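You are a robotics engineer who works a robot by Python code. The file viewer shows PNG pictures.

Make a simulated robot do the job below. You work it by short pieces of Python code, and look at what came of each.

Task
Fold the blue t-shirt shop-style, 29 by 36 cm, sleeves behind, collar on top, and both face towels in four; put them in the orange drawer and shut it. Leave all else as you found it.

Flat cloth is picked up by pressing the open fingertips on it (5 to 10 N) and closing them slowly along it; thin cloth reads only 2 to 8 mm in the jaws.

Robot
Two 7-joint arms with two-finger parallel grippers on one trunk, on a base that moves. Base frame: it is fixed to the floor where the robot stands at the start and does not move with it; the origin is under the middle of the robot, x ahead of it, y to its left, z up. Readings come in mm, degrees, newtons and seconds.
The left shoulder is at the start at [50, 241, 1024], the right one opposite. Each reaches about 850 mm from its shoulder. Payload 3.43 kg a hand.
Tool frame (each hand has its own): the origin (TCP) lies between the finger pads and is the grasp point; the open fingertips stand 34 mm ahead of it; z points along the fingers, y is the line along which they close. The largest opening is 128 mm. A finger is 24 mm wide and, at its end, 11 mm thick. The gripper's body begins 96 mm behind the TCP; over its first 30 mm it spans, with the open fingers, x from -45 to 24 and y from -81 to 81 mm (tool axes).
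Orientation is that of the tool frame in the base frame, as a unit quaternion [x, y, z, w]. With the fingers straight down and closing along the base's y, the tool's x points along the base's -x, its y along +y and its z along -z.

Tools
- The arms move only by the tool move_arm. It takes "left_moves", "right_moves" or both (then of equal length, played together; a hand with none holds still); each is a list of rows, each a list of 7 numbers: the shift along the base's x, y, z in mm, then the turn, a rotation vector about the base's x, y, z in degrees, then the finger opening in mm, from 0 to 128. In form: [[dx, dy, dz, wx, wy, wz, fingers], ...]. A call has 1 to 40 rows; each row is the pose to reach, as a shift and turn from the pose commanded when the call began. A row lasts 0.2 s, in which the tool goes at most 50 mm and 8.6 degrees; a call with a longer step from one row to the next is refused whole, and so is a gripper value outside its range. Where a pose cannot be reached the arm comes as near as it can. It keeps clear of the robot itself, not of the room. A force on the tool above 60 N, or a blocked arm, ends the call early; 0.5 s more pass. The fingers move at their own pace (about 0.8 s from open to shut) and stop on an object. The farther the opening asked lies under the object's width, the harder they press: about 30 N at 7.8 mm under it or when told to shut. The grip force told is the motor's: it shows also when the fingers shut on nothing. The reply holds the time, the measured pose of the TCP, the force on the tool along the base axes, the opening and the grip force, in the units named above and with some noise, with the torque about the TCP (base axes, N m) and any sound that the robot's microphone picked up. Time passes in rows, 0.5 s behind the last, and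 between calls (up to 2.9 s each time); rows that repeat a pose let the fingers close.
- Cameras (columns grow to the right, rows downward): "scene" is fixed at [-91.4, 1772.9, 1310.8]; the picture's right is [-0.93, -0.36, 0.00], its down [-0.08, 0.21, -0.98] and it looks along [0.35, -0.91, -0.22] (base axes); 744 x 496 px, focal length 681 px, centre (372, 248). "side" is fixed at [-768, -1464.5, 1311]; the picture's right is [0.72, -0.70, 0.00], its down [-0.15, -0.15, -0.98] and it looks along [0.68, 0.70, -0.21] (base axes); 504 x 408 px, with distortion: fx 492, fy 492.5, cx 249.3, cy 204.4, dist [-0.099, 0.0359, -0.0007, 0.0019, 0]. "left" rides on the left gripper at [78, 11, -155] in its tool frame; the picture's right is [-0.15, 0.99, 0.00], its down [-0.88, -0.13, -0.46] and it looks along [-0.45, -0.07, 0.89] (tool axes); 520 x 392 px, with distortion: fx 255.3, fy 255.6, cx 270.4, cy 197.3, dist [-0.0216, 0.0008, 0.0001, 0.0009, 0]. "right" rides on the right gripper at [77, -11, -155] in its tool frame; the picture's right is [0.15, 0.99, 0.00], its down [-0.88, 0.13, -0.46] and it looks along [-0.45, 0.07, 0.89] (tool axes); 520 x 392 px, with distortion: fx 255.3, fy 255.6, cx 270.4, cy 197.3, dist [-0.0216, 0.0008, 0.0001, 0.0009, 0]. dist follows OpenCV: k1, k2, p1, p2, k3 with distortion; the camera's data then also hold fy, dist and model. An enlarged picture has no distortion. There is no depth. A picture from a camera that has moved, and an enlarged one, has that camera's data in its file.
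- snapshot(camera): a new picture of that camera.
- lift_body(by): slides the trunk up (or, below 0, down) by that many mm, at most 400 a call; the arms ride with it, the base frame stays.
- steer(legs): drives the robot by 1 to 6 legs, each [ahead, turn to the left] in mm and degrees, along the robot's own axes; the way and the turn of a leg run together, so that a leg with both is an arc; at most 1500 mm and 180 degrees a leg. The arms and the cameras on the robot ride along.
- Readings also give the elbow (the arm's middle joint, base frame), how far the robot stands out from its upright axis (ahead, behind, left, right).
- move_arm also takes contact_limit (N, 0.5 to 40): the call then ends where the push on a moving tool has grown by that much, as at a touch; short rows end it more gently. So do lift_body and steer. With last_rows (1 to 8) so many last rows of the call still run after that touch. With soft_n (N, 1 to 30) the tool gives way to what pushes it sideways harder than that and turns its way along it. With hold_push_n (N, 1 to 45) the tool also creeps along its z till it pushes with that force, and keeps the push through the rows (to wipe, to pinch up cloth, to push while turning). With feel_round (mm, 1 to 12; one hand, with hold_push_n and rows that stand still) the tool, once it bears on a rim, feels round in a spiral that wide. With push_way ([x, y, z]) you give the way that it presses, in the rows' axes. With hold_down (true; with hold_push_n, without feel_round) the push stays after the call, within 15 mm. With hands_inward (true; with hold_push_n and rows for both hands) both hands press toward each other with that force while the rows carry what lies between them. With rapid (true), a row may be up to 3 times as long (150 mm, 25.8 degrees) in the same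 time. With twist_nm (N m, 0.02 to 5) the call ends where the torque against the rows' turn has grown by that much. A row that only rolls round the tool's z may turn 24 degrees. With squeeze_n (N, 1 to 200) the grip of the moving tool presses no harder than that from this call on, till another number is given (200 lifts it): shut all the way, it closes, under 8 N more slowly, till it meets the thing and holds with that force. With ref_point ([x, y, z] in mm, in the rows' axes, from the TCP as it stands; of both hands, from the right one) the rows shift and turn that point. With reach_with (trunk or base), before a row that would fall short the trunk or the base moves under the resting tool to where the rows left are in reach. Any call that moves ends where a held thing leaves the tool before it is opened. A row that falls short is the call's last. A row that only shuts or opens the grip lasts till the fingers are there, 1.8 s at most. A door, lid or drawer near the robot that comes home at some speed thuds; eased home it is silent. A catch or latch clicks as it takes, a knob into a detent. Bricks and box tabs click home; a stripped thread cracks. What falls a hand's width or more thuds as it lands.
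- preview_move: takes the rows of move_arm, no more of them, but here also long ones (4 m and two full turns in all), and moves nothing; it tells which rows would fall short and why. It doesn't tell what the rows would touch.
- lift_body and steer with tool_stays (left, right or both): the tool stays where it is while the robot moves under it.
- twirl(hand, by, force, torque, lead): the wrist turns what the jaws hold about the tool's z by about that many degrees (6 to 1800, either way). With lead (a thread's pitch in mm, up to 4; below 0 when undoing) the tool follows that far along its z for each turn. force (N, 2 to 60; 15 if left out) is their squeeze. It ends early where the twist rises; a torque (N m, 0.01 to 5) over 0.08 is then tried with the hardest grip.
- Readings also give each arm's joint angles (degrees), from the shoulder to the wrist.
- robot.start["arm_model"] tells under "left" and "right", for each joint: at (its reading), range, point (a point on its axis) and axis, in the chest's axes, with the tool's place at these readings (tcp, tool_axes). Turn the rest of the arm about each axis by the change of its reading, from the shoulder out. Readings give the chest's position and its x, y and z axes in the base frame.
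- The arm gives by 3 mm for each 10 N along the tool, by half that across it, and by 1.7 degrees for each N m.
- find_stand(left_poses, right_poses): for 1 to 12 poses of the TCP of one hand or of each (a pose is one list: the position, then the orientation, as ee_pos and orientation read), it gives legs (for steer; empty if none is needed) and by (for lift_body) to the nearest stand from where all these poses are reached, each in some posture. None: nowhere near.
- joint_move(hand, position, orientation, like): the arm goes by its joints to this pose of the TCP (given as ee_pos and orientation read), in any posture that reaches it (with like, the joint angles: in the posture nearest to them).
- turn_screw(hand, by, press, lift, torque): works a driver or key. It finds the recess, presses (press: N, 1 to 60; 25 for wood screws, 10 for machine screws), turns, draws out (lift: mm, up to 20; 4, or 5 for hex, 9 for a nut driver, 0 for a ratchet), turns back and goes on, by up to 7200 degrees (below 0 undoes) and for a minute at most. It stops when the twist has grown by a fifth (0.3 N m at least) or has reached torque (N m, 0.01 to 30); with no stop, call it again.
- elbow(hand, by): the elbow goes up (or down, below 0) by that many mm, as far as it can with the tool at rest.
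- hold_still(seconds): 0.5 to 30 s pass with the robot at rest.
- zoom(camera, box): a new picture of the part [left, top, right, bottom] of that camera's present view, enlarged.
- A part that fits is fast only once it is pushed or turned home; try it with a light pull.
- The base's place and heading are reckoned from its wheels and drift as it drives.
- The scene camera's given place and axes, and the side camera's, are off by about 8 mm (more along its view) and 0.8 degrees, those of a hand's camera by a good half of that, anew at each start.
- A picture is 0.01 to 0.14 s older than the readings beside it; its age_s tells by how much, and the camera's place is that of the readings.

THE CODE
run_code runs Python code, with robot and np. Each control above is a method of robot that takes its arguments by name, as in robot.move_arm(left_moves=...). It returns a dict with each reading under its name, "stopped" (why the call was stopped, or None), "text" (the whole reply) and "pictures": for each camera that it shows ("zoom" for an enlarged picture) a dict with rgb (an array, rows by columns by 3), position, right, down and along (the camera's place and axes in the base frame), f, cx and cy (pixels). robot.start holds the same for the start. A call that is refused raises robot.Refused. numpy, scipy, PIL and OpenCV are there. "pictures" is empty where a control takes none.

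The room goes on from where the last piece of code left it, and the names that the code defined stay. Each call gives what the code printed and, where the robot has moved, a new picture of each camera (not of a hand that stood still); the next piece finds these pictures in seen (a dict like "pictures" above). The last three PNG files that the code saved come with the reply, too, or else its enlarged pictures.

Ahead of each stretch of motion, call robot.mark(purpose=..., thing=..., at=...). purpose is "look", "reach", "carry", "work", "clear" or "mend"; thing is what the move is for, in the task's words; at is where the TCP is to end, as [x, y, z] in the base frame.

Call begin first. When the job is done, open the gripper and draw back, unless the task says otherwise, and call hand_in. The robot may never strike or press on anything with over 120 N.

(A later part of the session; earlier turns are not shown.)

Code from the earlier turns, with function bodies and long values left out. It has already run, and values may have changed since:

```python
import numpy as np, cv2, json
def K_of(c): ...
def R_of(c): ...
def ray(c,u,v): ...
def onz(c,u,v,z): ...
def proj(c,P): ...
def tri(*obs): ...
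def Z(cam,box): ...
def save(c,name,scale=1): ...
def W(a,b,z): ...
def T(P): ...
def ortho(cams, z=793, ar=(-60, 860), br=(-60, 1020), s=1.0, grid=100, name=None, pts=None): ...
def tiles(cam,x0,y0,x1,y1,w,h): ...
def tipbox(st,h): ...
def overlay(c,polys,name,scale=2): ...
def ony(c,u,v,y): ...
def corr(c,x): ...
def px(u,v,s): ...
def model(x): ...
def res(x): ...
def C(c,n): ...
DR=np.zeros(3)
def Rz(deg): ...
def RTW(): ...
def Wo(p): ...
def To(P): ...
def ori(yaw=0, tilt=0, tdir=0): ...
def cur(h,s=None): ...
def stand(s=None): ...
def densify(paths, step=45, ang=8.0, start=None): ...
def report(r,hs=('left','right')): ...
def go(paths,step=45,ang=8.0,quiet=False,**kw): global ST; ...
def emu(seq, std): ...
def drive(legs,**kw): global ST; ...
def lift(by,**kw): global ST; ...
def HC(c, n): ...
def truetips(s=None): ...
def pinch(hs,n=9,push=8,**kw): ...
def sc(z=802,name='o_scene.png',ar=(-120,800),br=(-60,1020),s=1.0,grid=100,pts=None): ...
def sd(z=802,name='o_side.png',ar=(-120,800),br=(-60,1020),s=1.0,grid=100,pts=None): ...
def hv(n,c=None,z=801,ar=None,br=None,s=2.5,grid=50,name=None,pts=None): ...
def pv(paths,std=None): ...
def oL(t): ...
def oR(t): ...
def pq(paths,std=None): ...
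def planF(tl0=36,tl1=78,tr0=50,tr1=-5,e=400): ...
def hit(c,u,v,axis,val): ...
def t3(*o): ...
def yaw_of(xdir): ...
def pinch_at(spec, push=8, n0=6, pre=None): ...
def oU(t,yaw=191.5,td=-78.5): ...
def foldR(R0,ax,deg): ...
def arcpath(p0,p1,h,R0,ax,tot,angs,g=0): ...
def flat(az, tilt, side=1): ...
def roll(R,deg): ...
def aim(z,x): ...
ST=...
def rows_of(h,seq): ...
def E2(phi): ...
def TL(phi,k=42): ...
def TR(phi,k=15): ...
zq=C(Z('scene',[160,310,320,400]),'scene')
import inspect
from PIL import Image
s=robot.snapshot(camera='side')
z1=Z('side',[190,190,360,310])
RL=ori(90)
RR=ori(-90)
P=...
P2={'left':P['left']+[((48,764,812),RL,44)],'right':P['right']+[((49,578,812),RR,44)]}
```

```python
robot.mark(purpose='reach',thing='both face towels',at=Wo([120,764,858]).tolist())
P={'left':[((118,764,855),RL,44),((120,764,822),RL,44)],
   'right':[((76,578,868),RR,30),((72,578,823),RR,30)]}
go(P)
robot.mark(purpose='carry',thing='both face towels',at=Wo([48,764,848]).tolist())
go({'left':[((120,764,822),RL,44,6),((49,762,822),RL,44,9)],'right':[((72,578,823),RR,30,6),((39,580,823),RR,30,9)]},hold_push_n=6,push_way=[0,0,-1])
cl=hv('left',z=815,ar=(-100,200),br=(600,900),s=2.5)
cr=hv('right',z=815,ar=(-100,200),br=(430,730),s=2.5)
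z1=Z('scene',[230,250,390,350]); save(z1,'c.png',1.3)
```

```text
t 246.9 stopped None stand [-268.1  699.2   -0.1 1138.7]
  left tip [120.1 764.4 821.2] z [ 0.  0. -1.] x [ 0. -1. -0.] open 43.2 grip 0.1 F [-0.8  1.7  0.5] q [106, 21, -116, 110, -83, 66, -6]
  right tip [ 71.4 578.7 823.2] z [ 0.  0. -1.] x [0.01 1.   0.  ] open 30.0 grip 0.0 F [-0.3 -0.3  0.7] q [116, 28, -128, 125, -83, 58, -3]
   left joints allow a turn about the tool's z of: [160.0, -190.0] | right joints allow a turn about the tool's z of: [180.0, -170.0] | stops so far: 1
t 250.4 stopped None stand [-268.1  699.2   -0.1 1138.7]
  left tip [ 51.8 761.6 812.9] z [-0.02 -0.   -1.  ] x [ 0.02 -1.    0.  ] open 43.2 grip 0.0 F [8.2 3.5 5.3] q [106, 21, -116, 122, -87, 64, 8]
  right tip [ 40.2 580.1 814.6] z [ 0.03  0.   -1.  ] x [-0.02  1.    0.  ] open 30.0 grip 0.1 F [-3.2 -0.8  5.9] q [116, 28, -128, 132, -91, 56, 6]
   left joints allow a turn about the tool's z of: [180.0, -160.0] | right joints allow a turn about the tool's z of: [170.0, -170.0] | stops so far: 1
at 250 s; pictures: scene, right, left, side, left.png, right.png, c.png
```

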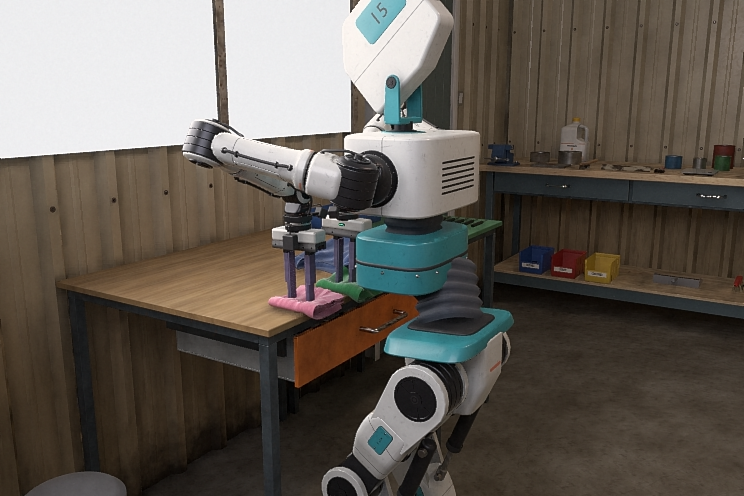

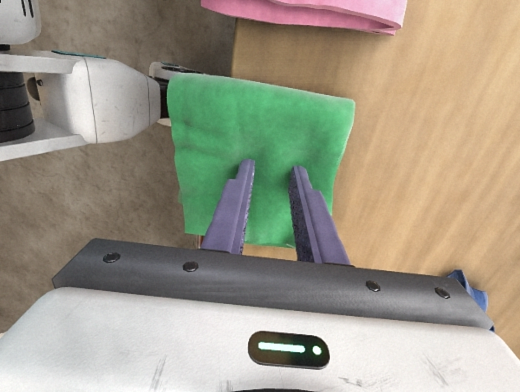

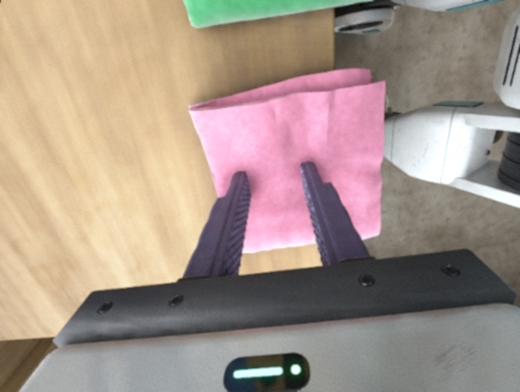

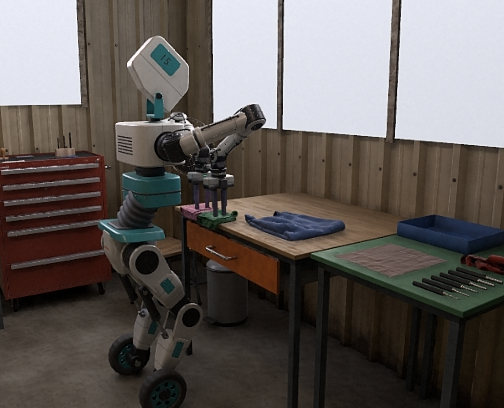

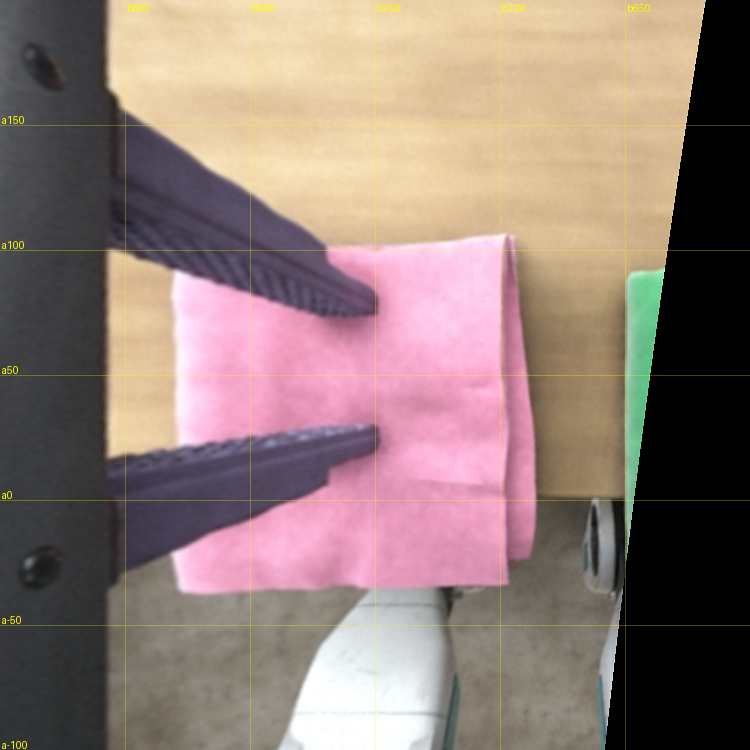

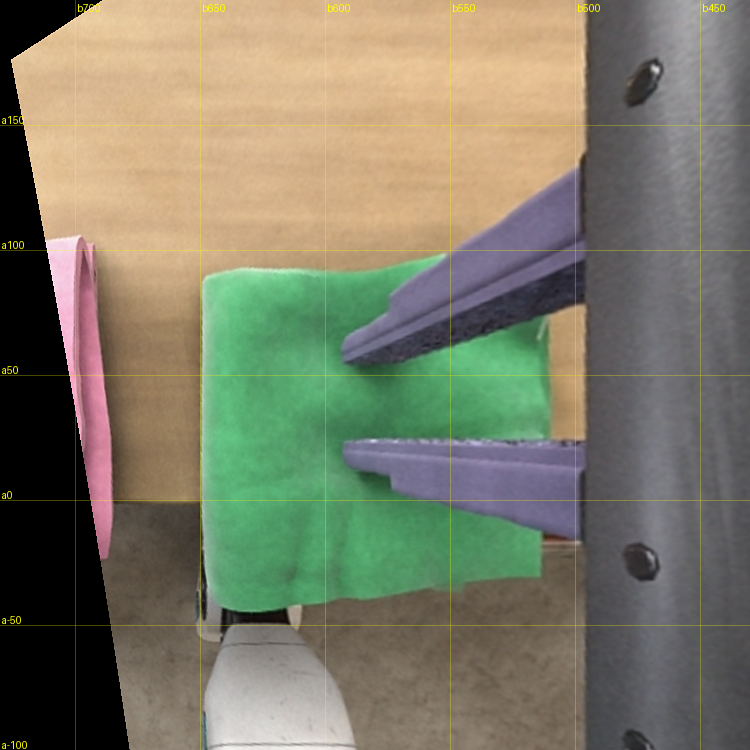

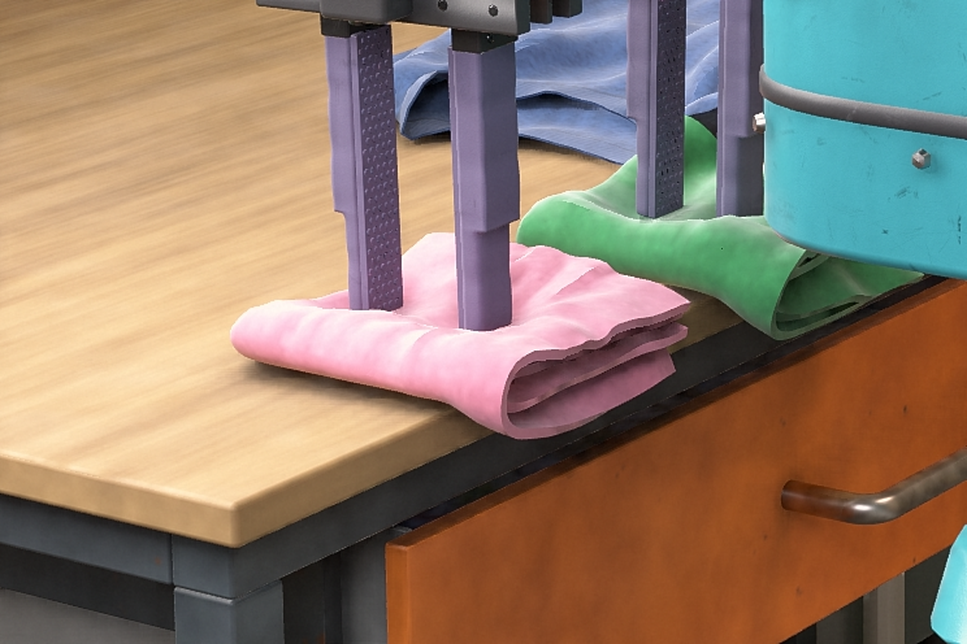

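```python
R0=ori(0)
P={'left':[((52,762,850),RL,44),((50,790,900),ori(70),44),((45,830,930),ori(40),44)],
   'right':[((40,580,852),RR,30),((80,500,905),ori(-65),60),((140,283,890),R0,124)]}
print(pq(densify(P)))
P2={'right':P['right']+[((140,283,812),R0,124),((25,283,812),R0,124)]}
print(pq(densify(P2)))
robot.mark(purpose='reach',thing='blue t-shirt',at=Wo([140,283,924]).tolist())
go(P)
cr=hv('right',z=820,ar=(-50,420),br=(40,560),s=2.0)
z1=Z('side',[190,190,360,310]); save(z1,'c.png',2)
```

```text
OK
OK
t 253.7 stopped None stand [-268.1  699.2   -0.1 1137.9]
  left tip [ 41.5 829.8 926.5] z [ 0.01 -0.02 -1.  ] x [-0.78 -0.63  0.  ] open 43.2 grip 0.1 F [ 0.4  4.  -1.1] q [116, 41, -104, 132, -73, 79, -53]
  right tip [140.3 281.2 887.5] z [ 0.01 -0.03 -1.  ] x [-1.    0.01 -0.01] open 124.2 grip 0.1 F [-0.3  0.9  0.8] q [120, 76, -121, 107, -85, 87, -151]
   left joints allow a turn about the tool's z of: [120.0, -250.0] | right joints allow a turn about the tool's z of: [320.0, -20.0] | stops so far: 1
at 254 s; pictures: scene, right, left, side, right.png, c.png
```

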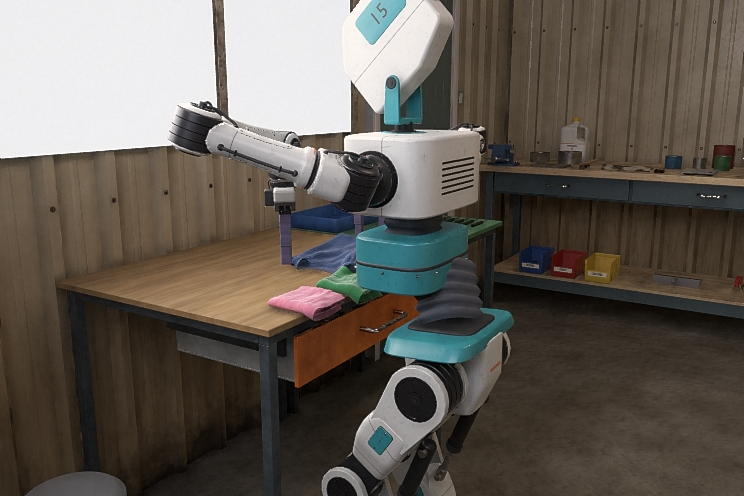

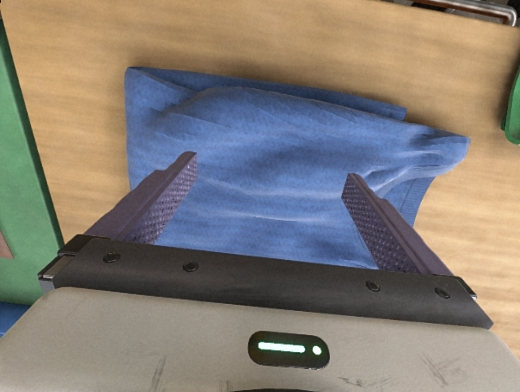

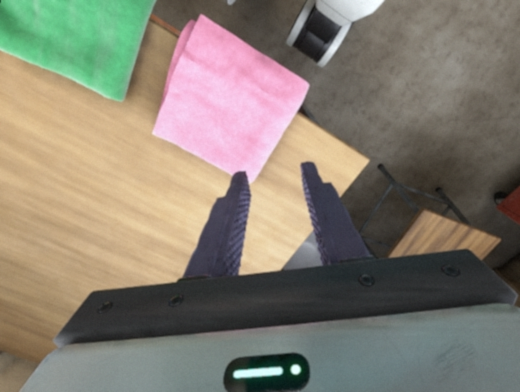

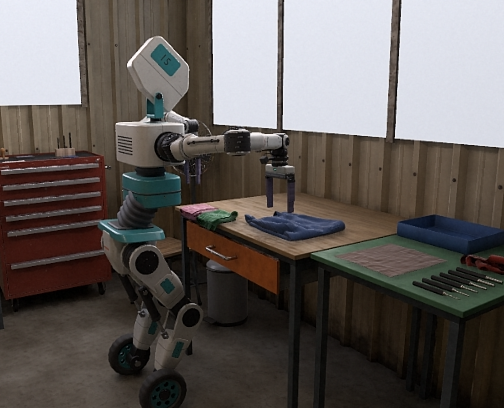

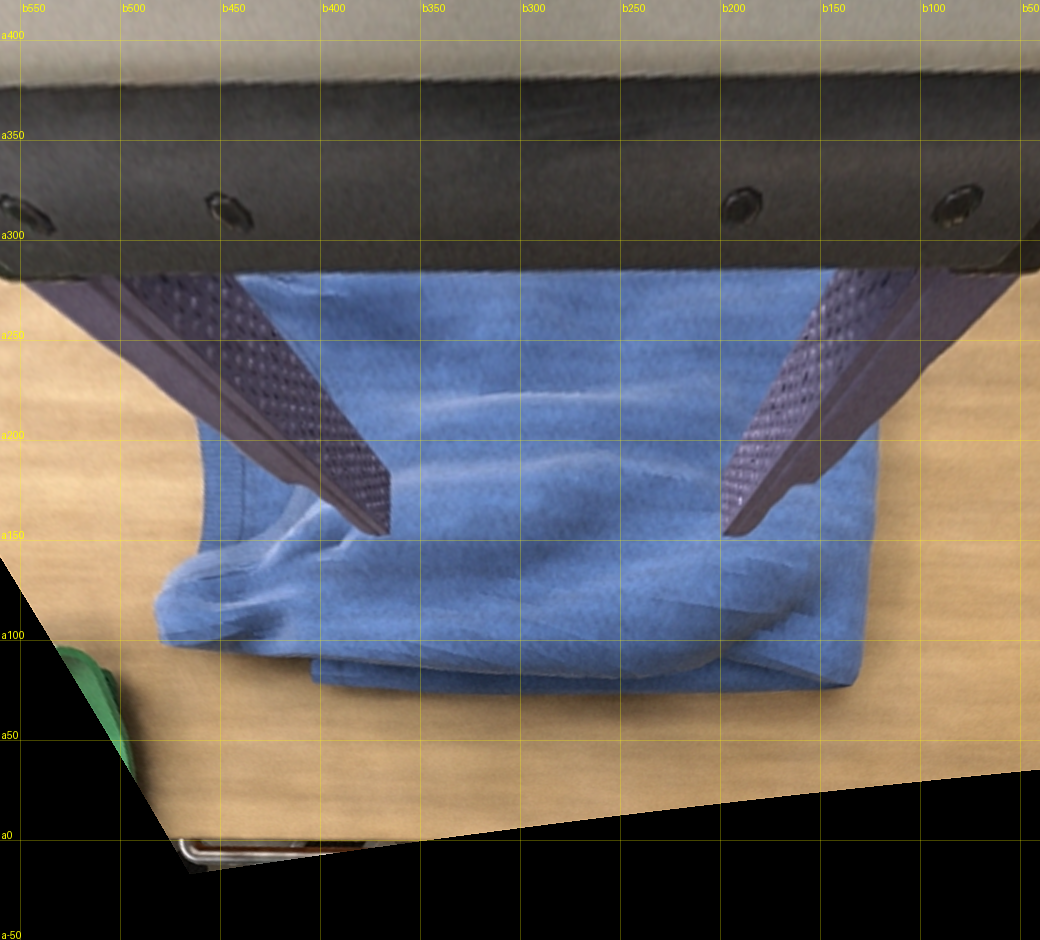

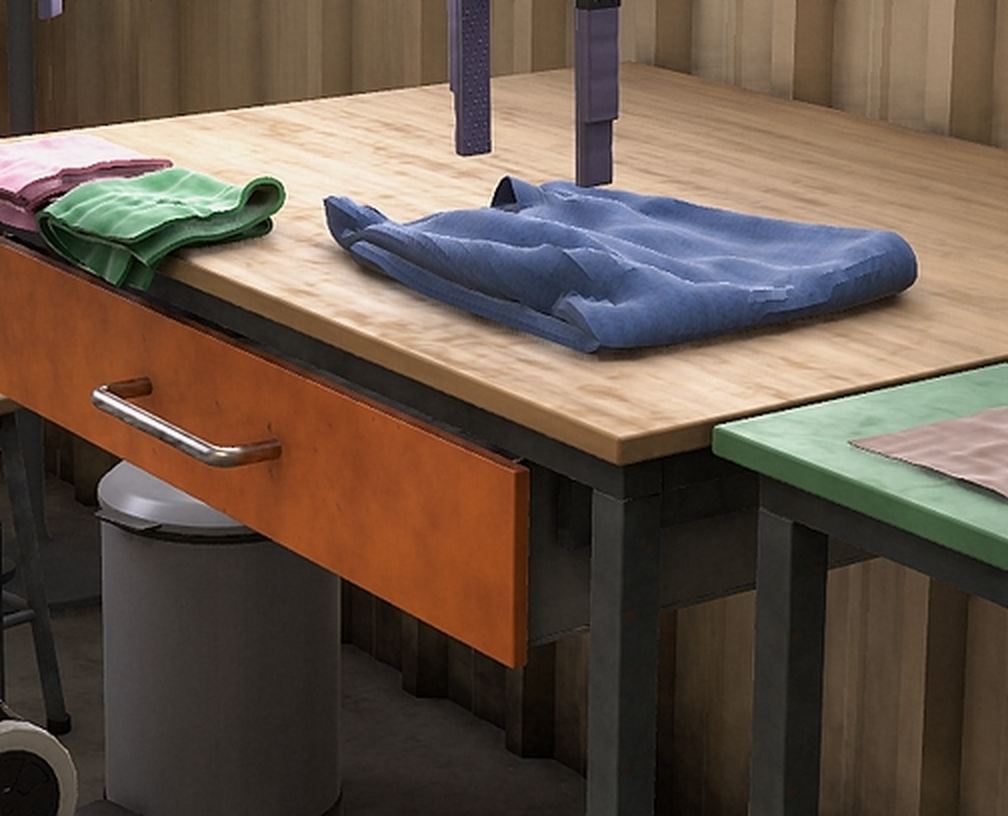

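```python
go({'right':[((140,283,824),R0,124,3)]})
robot.mark(purpose='carry',thing='blue t-shirt',at=Wo([27,283,846]).tolist())
go({'right':[((140,283,824),R0,124,6),((27,283,824),R0,124,13)]},hold_push_n=7,push_way=[0,0,-1])
cr=hv('right',z=815,ar=(-100,250),br=(40,560),s=2.0)
z1=Z('side',[190,190,360,310]); save(z1,'c.png',2)
```

```text
t 254.8 stopped None stand [-268.1  699.2   -0.1 1137.9]
  right tip [139.9 283.5 824.2] z [ 0. -0. -1.] x [-1.    0.01 -0.  ] open 123.9 grip 0.1 F [-0.4 -0.1  0.5] q [111, 75, -123, 106, -88, 77, -151]
   right joints allow a turn about the tool's z of: [320.0, -20.0] | stops so far: 1
t 259.1 stopped None stand [-268.1  699.2   -0.1 1137.9]
  right tip [ 29.4 283.1 811.1] z [ 0.01  0.   -1.  ] x [-1.   -0.   -0.01] open 123.9 grip 0.0 F [ 1.7 -0.4  7.4] q [109, 98, -120, 127, -99, 83, -150]
   right joints allow a turn about the tool's z of: [320.0, -20.0] | stops so far: 1
at 260 s; pictures: scene, right, side, right.png, c.png
```

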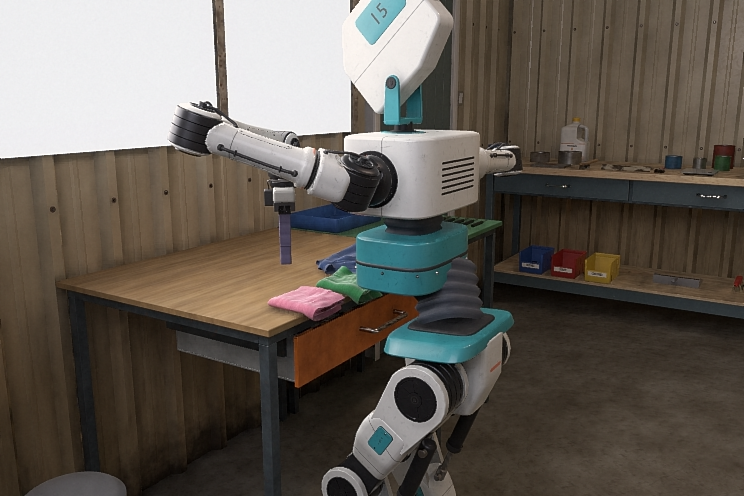

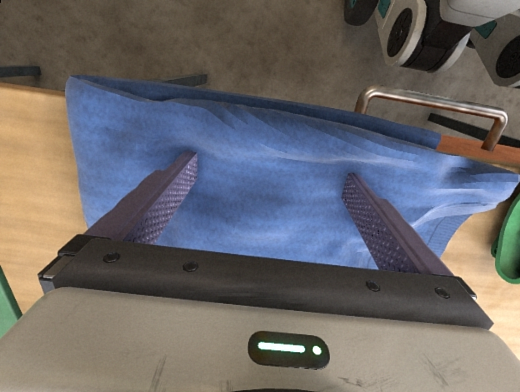

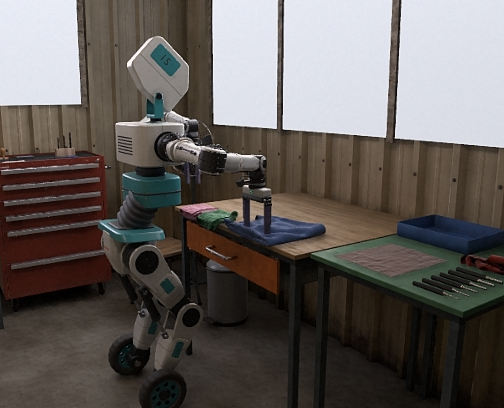

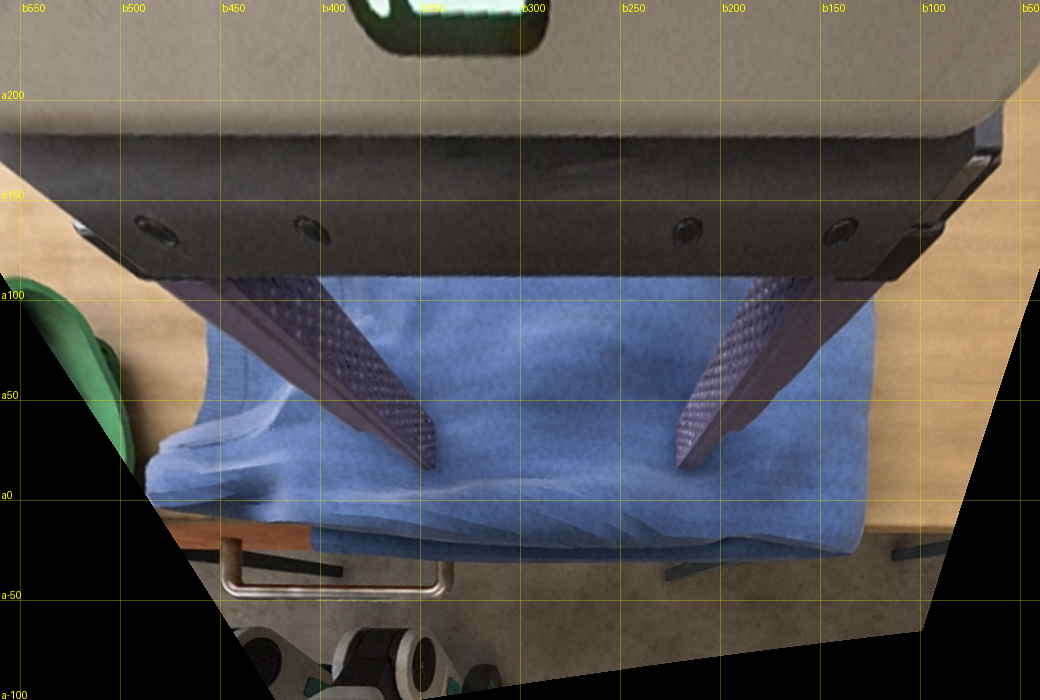

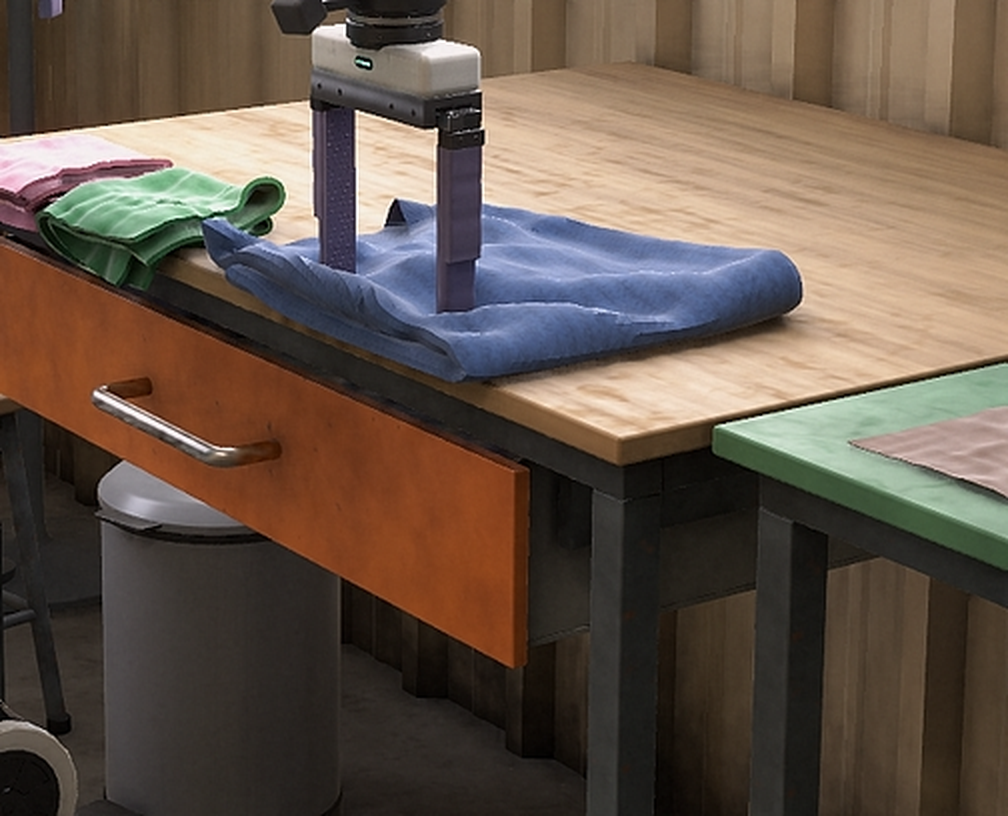

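```python
cr=hv('right',z=797,ar=(-80,80),br=(40,560),s=2.8,grid=20)
cl=hv('left',z=797,ar=(-80,140),br=(500,980),s=2.8,grid=20)
z2=Z('right',[40,40,520,220]); save(z2,'c.png',2)
print(T(HC(cr,'right')['position']), T(HC(cl,'left')['position']))
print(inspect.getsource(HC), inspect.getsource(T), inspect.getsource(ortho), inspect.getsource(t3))
```

```text
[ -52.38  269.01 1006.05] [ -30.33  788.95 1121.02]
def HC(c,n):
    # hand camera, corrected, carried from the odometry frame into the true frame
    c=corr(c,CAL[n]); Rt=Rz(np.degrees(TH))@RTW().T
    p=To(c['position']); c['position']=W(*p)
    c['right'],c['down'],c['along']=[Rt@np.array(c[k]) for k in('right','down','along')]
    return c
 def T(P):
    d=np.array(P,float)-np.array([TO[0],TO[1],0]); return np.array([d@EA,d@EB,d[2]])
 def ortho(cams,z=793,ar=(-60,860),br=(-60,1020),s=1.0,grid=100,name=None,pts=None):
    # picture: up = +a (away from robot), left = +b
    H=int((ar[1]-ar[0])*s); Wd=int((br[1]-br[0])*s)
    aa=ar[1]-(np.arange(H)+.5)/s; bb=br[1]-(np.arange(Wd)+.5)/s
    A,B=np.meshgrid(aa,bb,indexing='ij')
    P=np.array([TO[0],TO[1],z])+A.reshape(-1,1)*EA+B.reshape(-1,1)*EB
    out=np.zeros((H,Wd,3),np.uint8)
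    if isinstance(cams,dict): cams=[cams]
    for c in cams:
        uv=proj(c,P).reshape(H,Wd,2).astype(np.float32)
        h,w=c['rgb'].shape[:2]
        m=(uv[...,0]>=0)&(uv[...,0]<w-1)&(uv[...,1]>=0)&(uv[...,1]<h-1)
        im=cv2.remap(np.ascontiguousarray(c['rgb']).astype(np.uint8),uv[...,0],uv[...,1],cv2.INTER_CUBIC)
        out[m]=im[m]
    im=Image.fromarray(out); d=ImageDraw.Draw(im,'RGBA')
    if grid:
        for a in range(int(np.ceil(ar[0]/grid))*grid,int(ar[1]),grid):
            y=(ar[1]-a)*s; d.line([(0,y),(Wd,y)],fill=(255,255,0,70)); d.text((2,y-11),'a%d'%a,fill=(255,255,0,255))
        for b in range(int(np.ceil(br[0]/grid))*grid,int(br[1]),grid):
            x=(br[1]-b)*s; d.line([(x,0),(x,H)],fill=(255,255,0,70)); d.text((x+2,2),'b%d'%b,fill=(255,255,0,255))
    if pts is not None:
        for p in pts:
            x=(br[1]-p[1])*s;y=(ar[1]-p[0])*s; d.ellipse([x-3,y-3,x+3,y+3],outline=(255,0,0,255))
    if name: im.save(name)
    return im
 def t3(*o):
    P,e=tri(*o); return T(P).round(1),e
at 261 s; pictures: right.png, left.png, c.png
```

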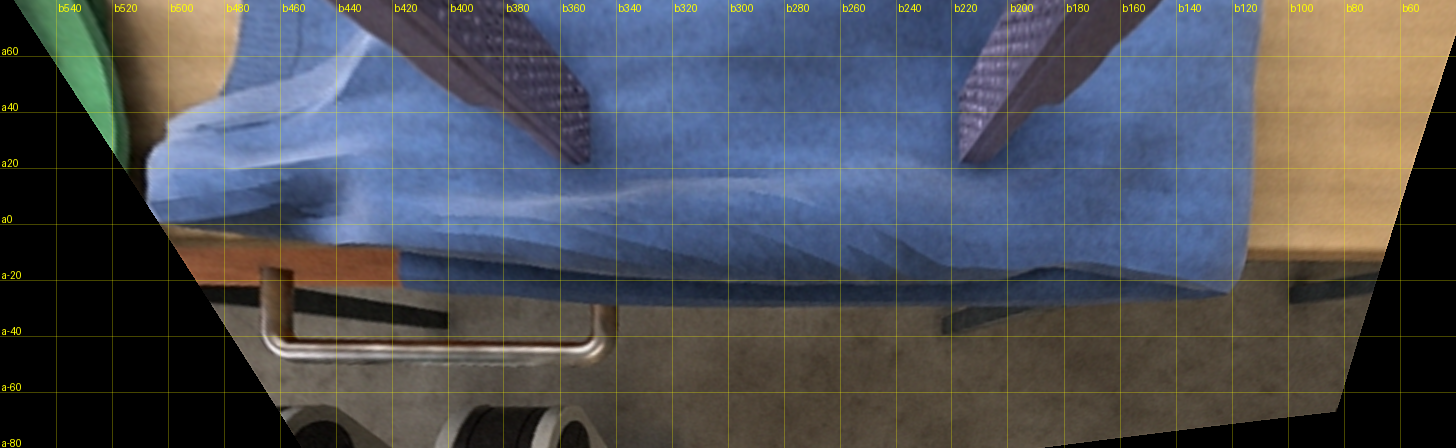

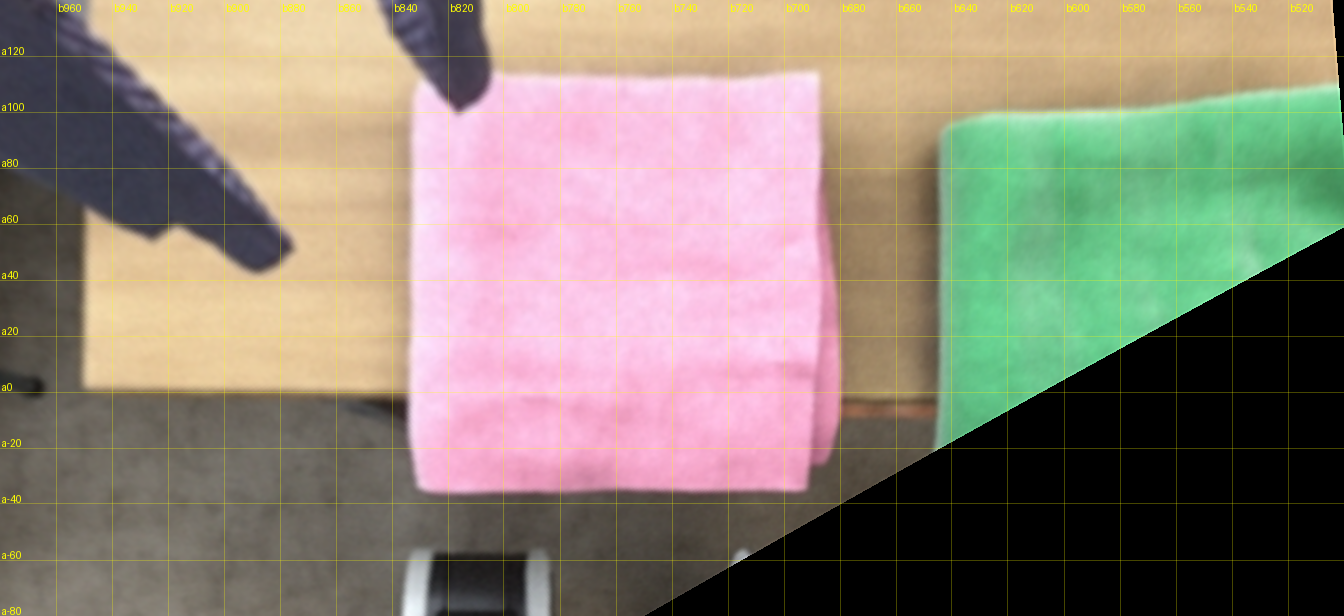

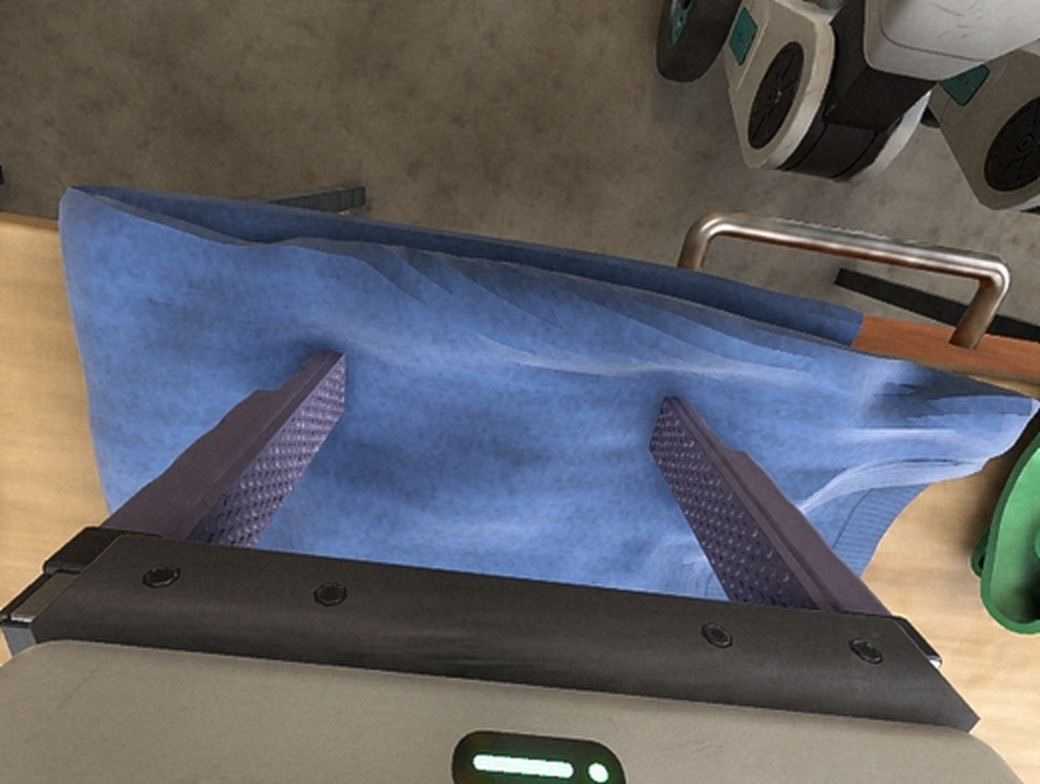

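```python
DR[0]=-16;DR[1]=2;DR[2]=-0.73
p,R,g=cur('right'); print(p, stand())
go({'right':[(p+[-18,0,2],Rz(2.0)@R,124,4)]},hold_push_n=7,push_way=[0,0,-1])
cr=hv('right',z=797,ar=(-80,80),br=(40,560),s=2.8,grid=20)
z1=Z('side',[190,190,360,310]); save(z1,'c.png',2)
```

```text
[ 35.81 281.59 811.1 ] (np.float64(-266.96133445198313), np.float64(693.8075966165228), np.float64(0.6091527577651372), 1137.9)
t 261.9 stopped None stand [-267.   693.8    0.6 1137.9]
  right tip [ 17.2 281.4 811.6] z [ 0.  0. -1.] x [-1.   -0.04 -0.  ] open 123.9 grip 0.0 F [2.2 1.1 6. ] q [108, 102, -119, 130, -100, 84, -152]
   right joints allow a turn about the tool's z of: [320.0, -20.0] | stops so far: 1
at 263 s; pictures: scene, right, side, right.png, c.png
```

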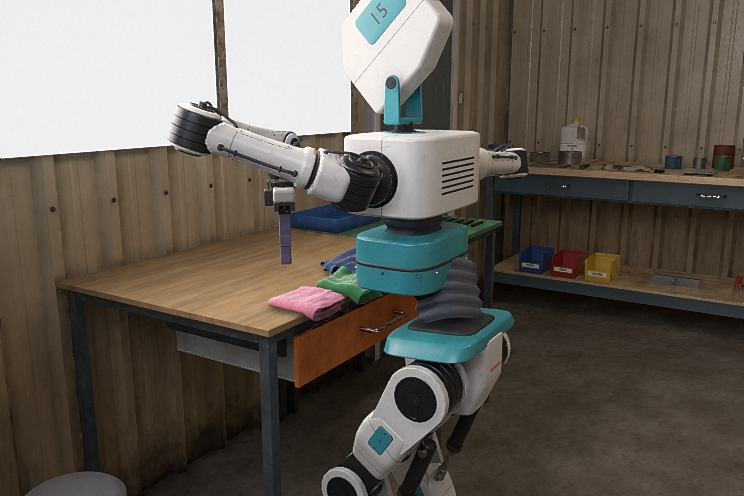

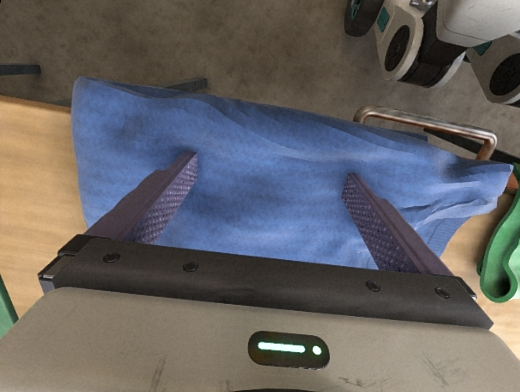

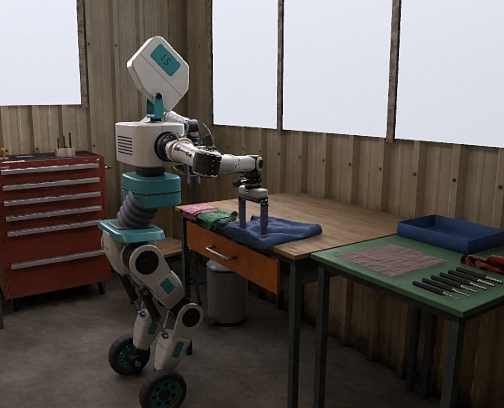

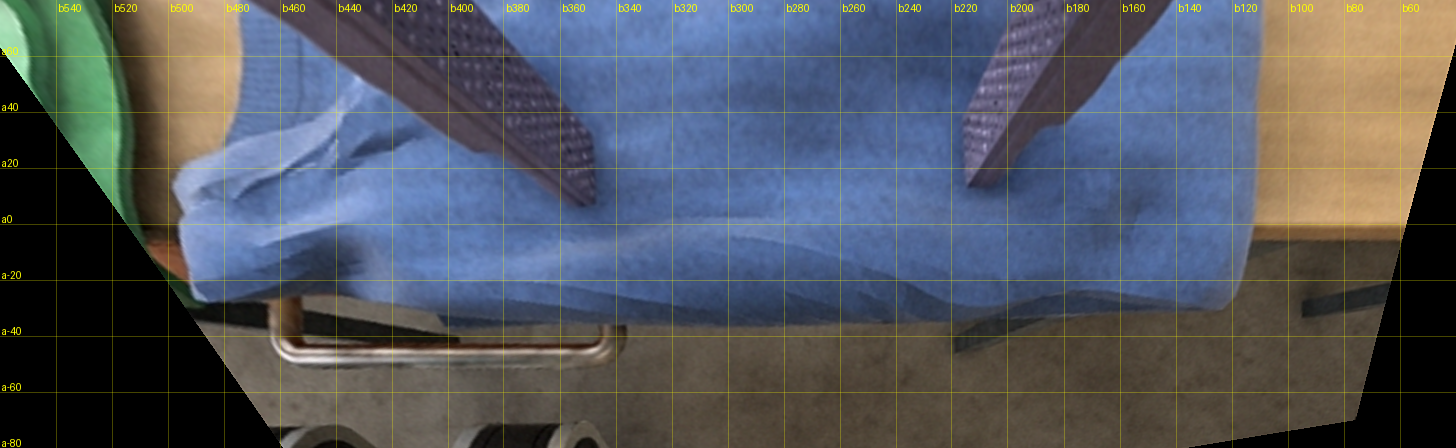

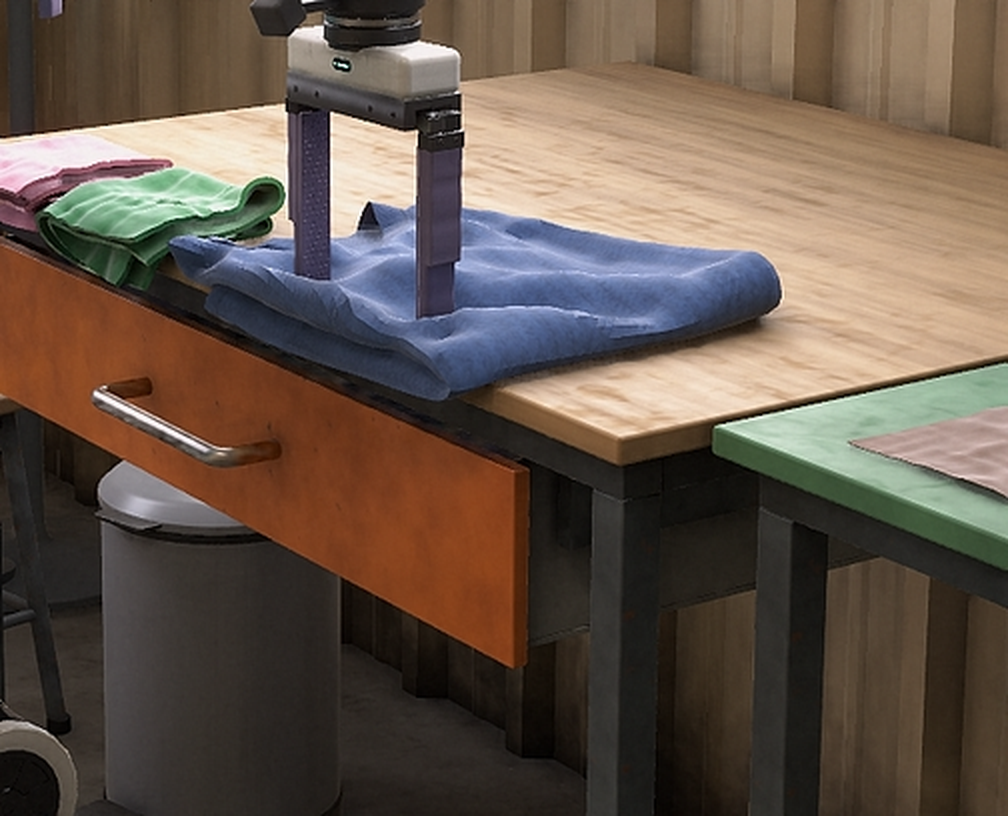

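```python
def FR(t,az=0): return flat(az,t,-1)   # right hand, camera to the right
def FL(t,az=0): return flat(az,t,1)    # left hand, camera to the left
def onbar(a,b,R,d=19): return np.array([a,b,685.])+R[:,2]*d
def seqd(h,ws):
    return densify({h:ws[1:]},step=90,ang=16,start={h:ws[0][:3]})[h]
def tst(h,ws,std):
    s=[ws[0][:3]]+seqd(h,ws)
    return pq({h:s},std=std)
for std in [(-560,430,0,1138),(-600,430,0,1138),(-640,430,0,1138),(-600,430,0,1060),(-640,430,0,1060)]:
    print(std)
    for nm,h,F,b in [('R cam right','right',FR,440),('R cam left','right',FL,440),('L cam left','left',FL,510),('L cam right','left',FR,510)]:
        ws=[(onbar(-100,b,F(60))+[0,0,40],F(60),30),(onbar(-36,b,F(60)),F(60),30),(onbar(-240,b,F(25)),F(25),10),(onbar(-390,b,F(0)),F(0),10)]
        print('  ',nm,tst(h,ws,std))
```

```text
(-560, 430, 0, 1138)
   R cam right R[7] the arm would meet the robot 27.0/5.0
   R cam left R[1,2,3,4,5,7] joint 5 at its end (1 is at  203.0/46.0
   L cam left L[1,2,3,7] joint 3, 5 at its end (1 is  9.0/4.0
   L cam right L[1,2,3,7] joint 3, 5 at its end (1 is  31.0/9.0
(-600, 430, 0, 1138)
   R cam right OK
   R cam left R[1,2,3,4] joint 5 at its end (1 is at  197.0/43.0
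   L cam left L[1,2,3] joint 3, 5 at its end (1 is  7.0/3.0
   L cam right L[1,2] joint 3, 5 at its end (1 is  33.0/9.0
(-640, 430, 0, 1138)
   R cam right OK
   R cam left R[1,2,3,4] joint 5 at its end (1 is at  191.0/40.0
   L cam left L[1,2] joint 3, 5 at its end (1 is  7.0/3.0
   L cam right L[1,2] joint 3, 5 at its end (1 is  24.0/6.0
(-600, 430, 0, 1060)
   R cam right OK
   R cam left R[1] joint 5 at its end (1 is at  156.0/36.0
   L cam left OK
   L cam right OK
(-640, 430, 0, 1060)
   R cam right OK
   R cam left R[1] joint 5 at its end (1 is at  141.0/30.0
   L cam left OK
   L cam right OK
at 267 s; pictures: scene, side
```

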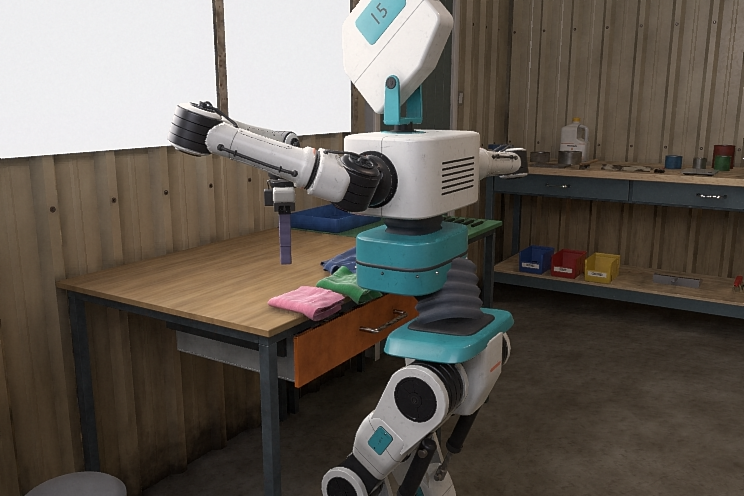

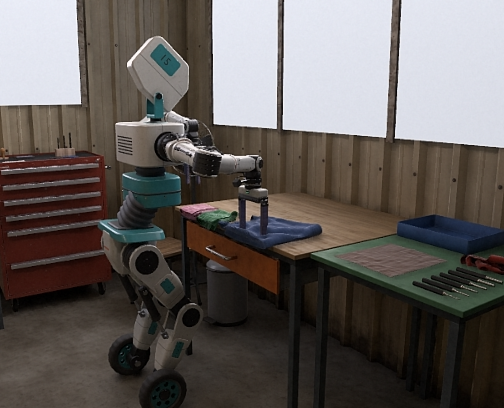

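```python
def lay(F,b0,b1,aend):
    return [((-70,b0,830),F(65),60),((-3,b0,805),F(65),60),((-120,(b0+b1)/2,800),F(45),0),((-230,b1,740),F(20),0),((aend,b1,645),F(0),0),((aend-20,b1,800),F(0),30)]
for std in [(-610,430,0,1138),(-610,430,0,1060),(-610,380,0,1060),(-610,430,0,1024)]:
    print(std)
    print('  shirt R',tst('right',lay(FR,165,205,-290),std))
    print('  shirt L',tst('left',lay(FL,385,425,-290),std))
    print('  green L',tst('left',lay(FL,580,720,-290),std))
    print('  pink L',tst('left',lay(FL,760,720,-150),std))
    print('  vertical L',tst('left',[((-200,720,700),ori(90),0),((-40,720,640),ori(90),0),((-40,400,640),ori(90),0)],std))
```

```text
(-610, 430, 0, 1138)
  shirt R R[1,2,3,4,8,9,10] joint 5 at its end (1 is at  91.0/34.0
  shirt L OK
  green L L[1,2,3,4,6,7,8,9,10] joint 3, 5 at its end (1 is  14.0/8.0
  pink L L[1,2,3,4,5,6,7,8,9,10] joint 3, 5 at its end (1 is  71.0/32.0
  vertical L L[7] the arm is stretched 46.0/0.0
(-610, 430, 0, 1060)
  shirt R R[1,2,3,7,8,9,10] joint 5 at its end (1 is at  57.0/21.0
  shirt L OK
  green L L[2,5,6,7,8,9,10] joint 3, 5 at its end (1 is  36.0/1.0
  pink L L[1,2,3,4,5,6,7,8,9,10] joint 3, 5 at its end (1 is  48.0/23.0
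  vertical L OK
(-610, 380, 0, 1060)
  shirt R R[1,2,3,9,10] joint 3, 5 at its end (1 is  45.0/16.0
  shirt L OK
  green L L[1,2,3,5,6,7,8,9,10] joint 3, 5 at its end (1 is  12.0/8.0
  pink L L[1,2,3,4,5,6,7,8,9,10] joint 5 at its end (1 is at  60.0/26.0
  vertical L OK
(-610, 430, 0, 1024)
  shirt R R[1,2,3,6,7,8,9,10] joint 5 at its end (1 is at  36.0/13.0
  shirt L OK
  green L L[5,6,7,8,9,10] joint 3, 7 at its end (1 is  21.0/4.0
  pink L L[1,2,3,4,5,6,7,8,9,10] joint 5 at its end (1 is at  32.0/16.0
  vertical L OK
at 271 s; pictures: scene, side
```

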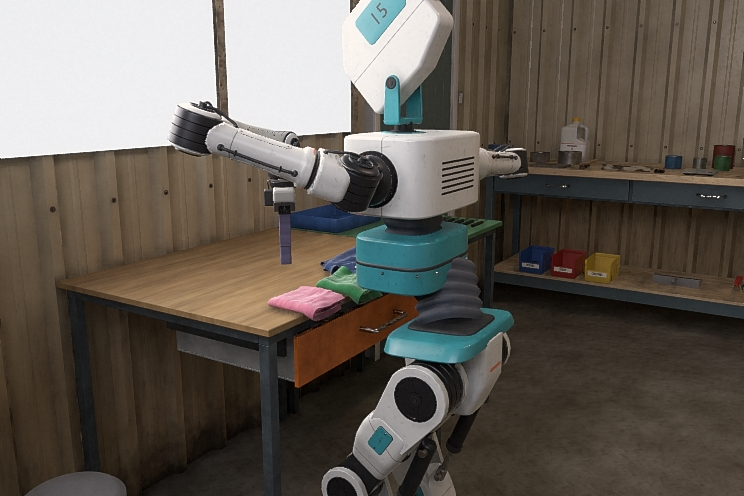

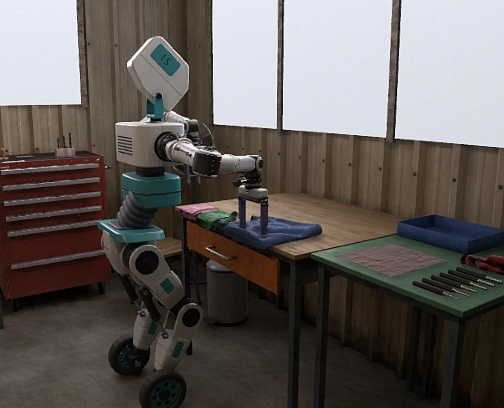

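```python
import json
am=robot.start['arm_model']; print(json.dumps(am,default=lambda o:np.asarray(o).tolist()))
print([k for k in ST.keys()])
print({k:ST[k] for k in ST if 'chest' in k or 'trunk' in k or 'stands' in k or 'elbow' in k})
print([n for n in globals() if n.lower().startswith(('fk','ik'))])
```

```text
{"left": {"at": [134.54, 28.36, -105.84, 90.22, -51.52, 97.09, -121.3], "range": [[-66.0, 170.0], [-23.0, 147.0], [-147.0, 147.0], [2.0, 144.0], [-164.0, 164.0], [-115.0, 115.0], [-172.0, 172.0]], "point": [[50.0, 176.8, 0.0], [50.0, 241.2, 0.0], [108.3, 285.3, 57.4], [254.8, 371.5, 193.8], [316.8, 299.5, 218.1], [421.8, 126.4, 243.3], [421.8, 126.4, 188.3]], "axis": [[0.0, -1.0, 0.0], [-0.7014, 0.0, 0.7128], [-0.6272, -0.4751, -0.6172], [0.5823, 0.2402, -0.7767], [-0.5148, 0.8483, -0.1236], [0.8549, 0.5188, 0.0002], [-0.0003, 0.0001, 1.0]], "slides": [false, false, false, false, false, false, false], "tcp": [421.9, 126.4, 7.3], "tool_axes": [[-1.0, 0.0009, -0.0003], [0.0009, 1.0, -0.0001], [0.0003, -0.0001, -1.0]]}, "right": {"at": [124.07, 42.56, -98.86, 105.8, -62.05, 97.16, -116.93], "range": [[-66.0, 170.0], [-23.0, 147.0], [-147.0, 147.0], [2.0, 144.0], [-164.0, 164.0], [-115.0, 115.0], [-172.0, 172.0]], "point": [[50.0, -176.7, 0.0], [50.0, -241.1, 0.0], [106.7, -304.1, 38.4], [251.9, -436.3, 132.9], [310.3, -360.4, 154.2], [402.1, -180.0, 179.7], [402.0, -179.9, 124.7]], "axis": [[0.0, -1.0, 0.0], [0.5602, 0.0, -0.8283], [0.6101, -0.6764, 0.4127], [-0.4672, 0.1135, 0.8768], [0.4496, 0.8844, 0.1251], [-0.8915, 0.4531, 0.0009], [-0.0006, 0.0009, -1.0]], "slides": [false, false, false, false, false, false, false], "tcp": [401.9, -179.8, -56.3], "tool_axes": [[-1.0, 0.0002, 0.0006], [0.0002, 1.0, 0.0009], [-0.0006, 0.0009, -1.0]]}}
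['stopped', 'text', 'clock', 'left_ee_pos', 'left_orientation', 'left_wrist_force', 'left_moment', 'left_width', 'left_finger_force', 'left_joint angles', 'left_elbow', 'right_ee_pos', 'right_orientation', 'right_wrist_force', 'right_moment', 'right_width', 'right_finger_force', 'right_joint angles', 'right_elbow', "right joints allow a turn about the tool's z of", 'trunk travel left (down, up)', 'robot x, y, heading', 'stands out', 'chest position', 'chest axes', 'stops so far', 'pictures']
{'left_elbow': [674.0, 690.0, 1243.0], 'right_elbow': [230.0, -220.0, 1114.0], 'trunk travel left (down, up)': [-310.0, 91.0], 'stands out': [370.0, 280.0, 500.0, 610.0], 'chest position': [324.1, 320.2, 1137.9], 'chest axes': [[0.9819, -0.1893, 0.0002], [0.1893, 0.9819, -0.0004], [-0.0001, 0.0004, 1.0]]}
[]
at 271 s; pictures: none, as the robot has not moved
```

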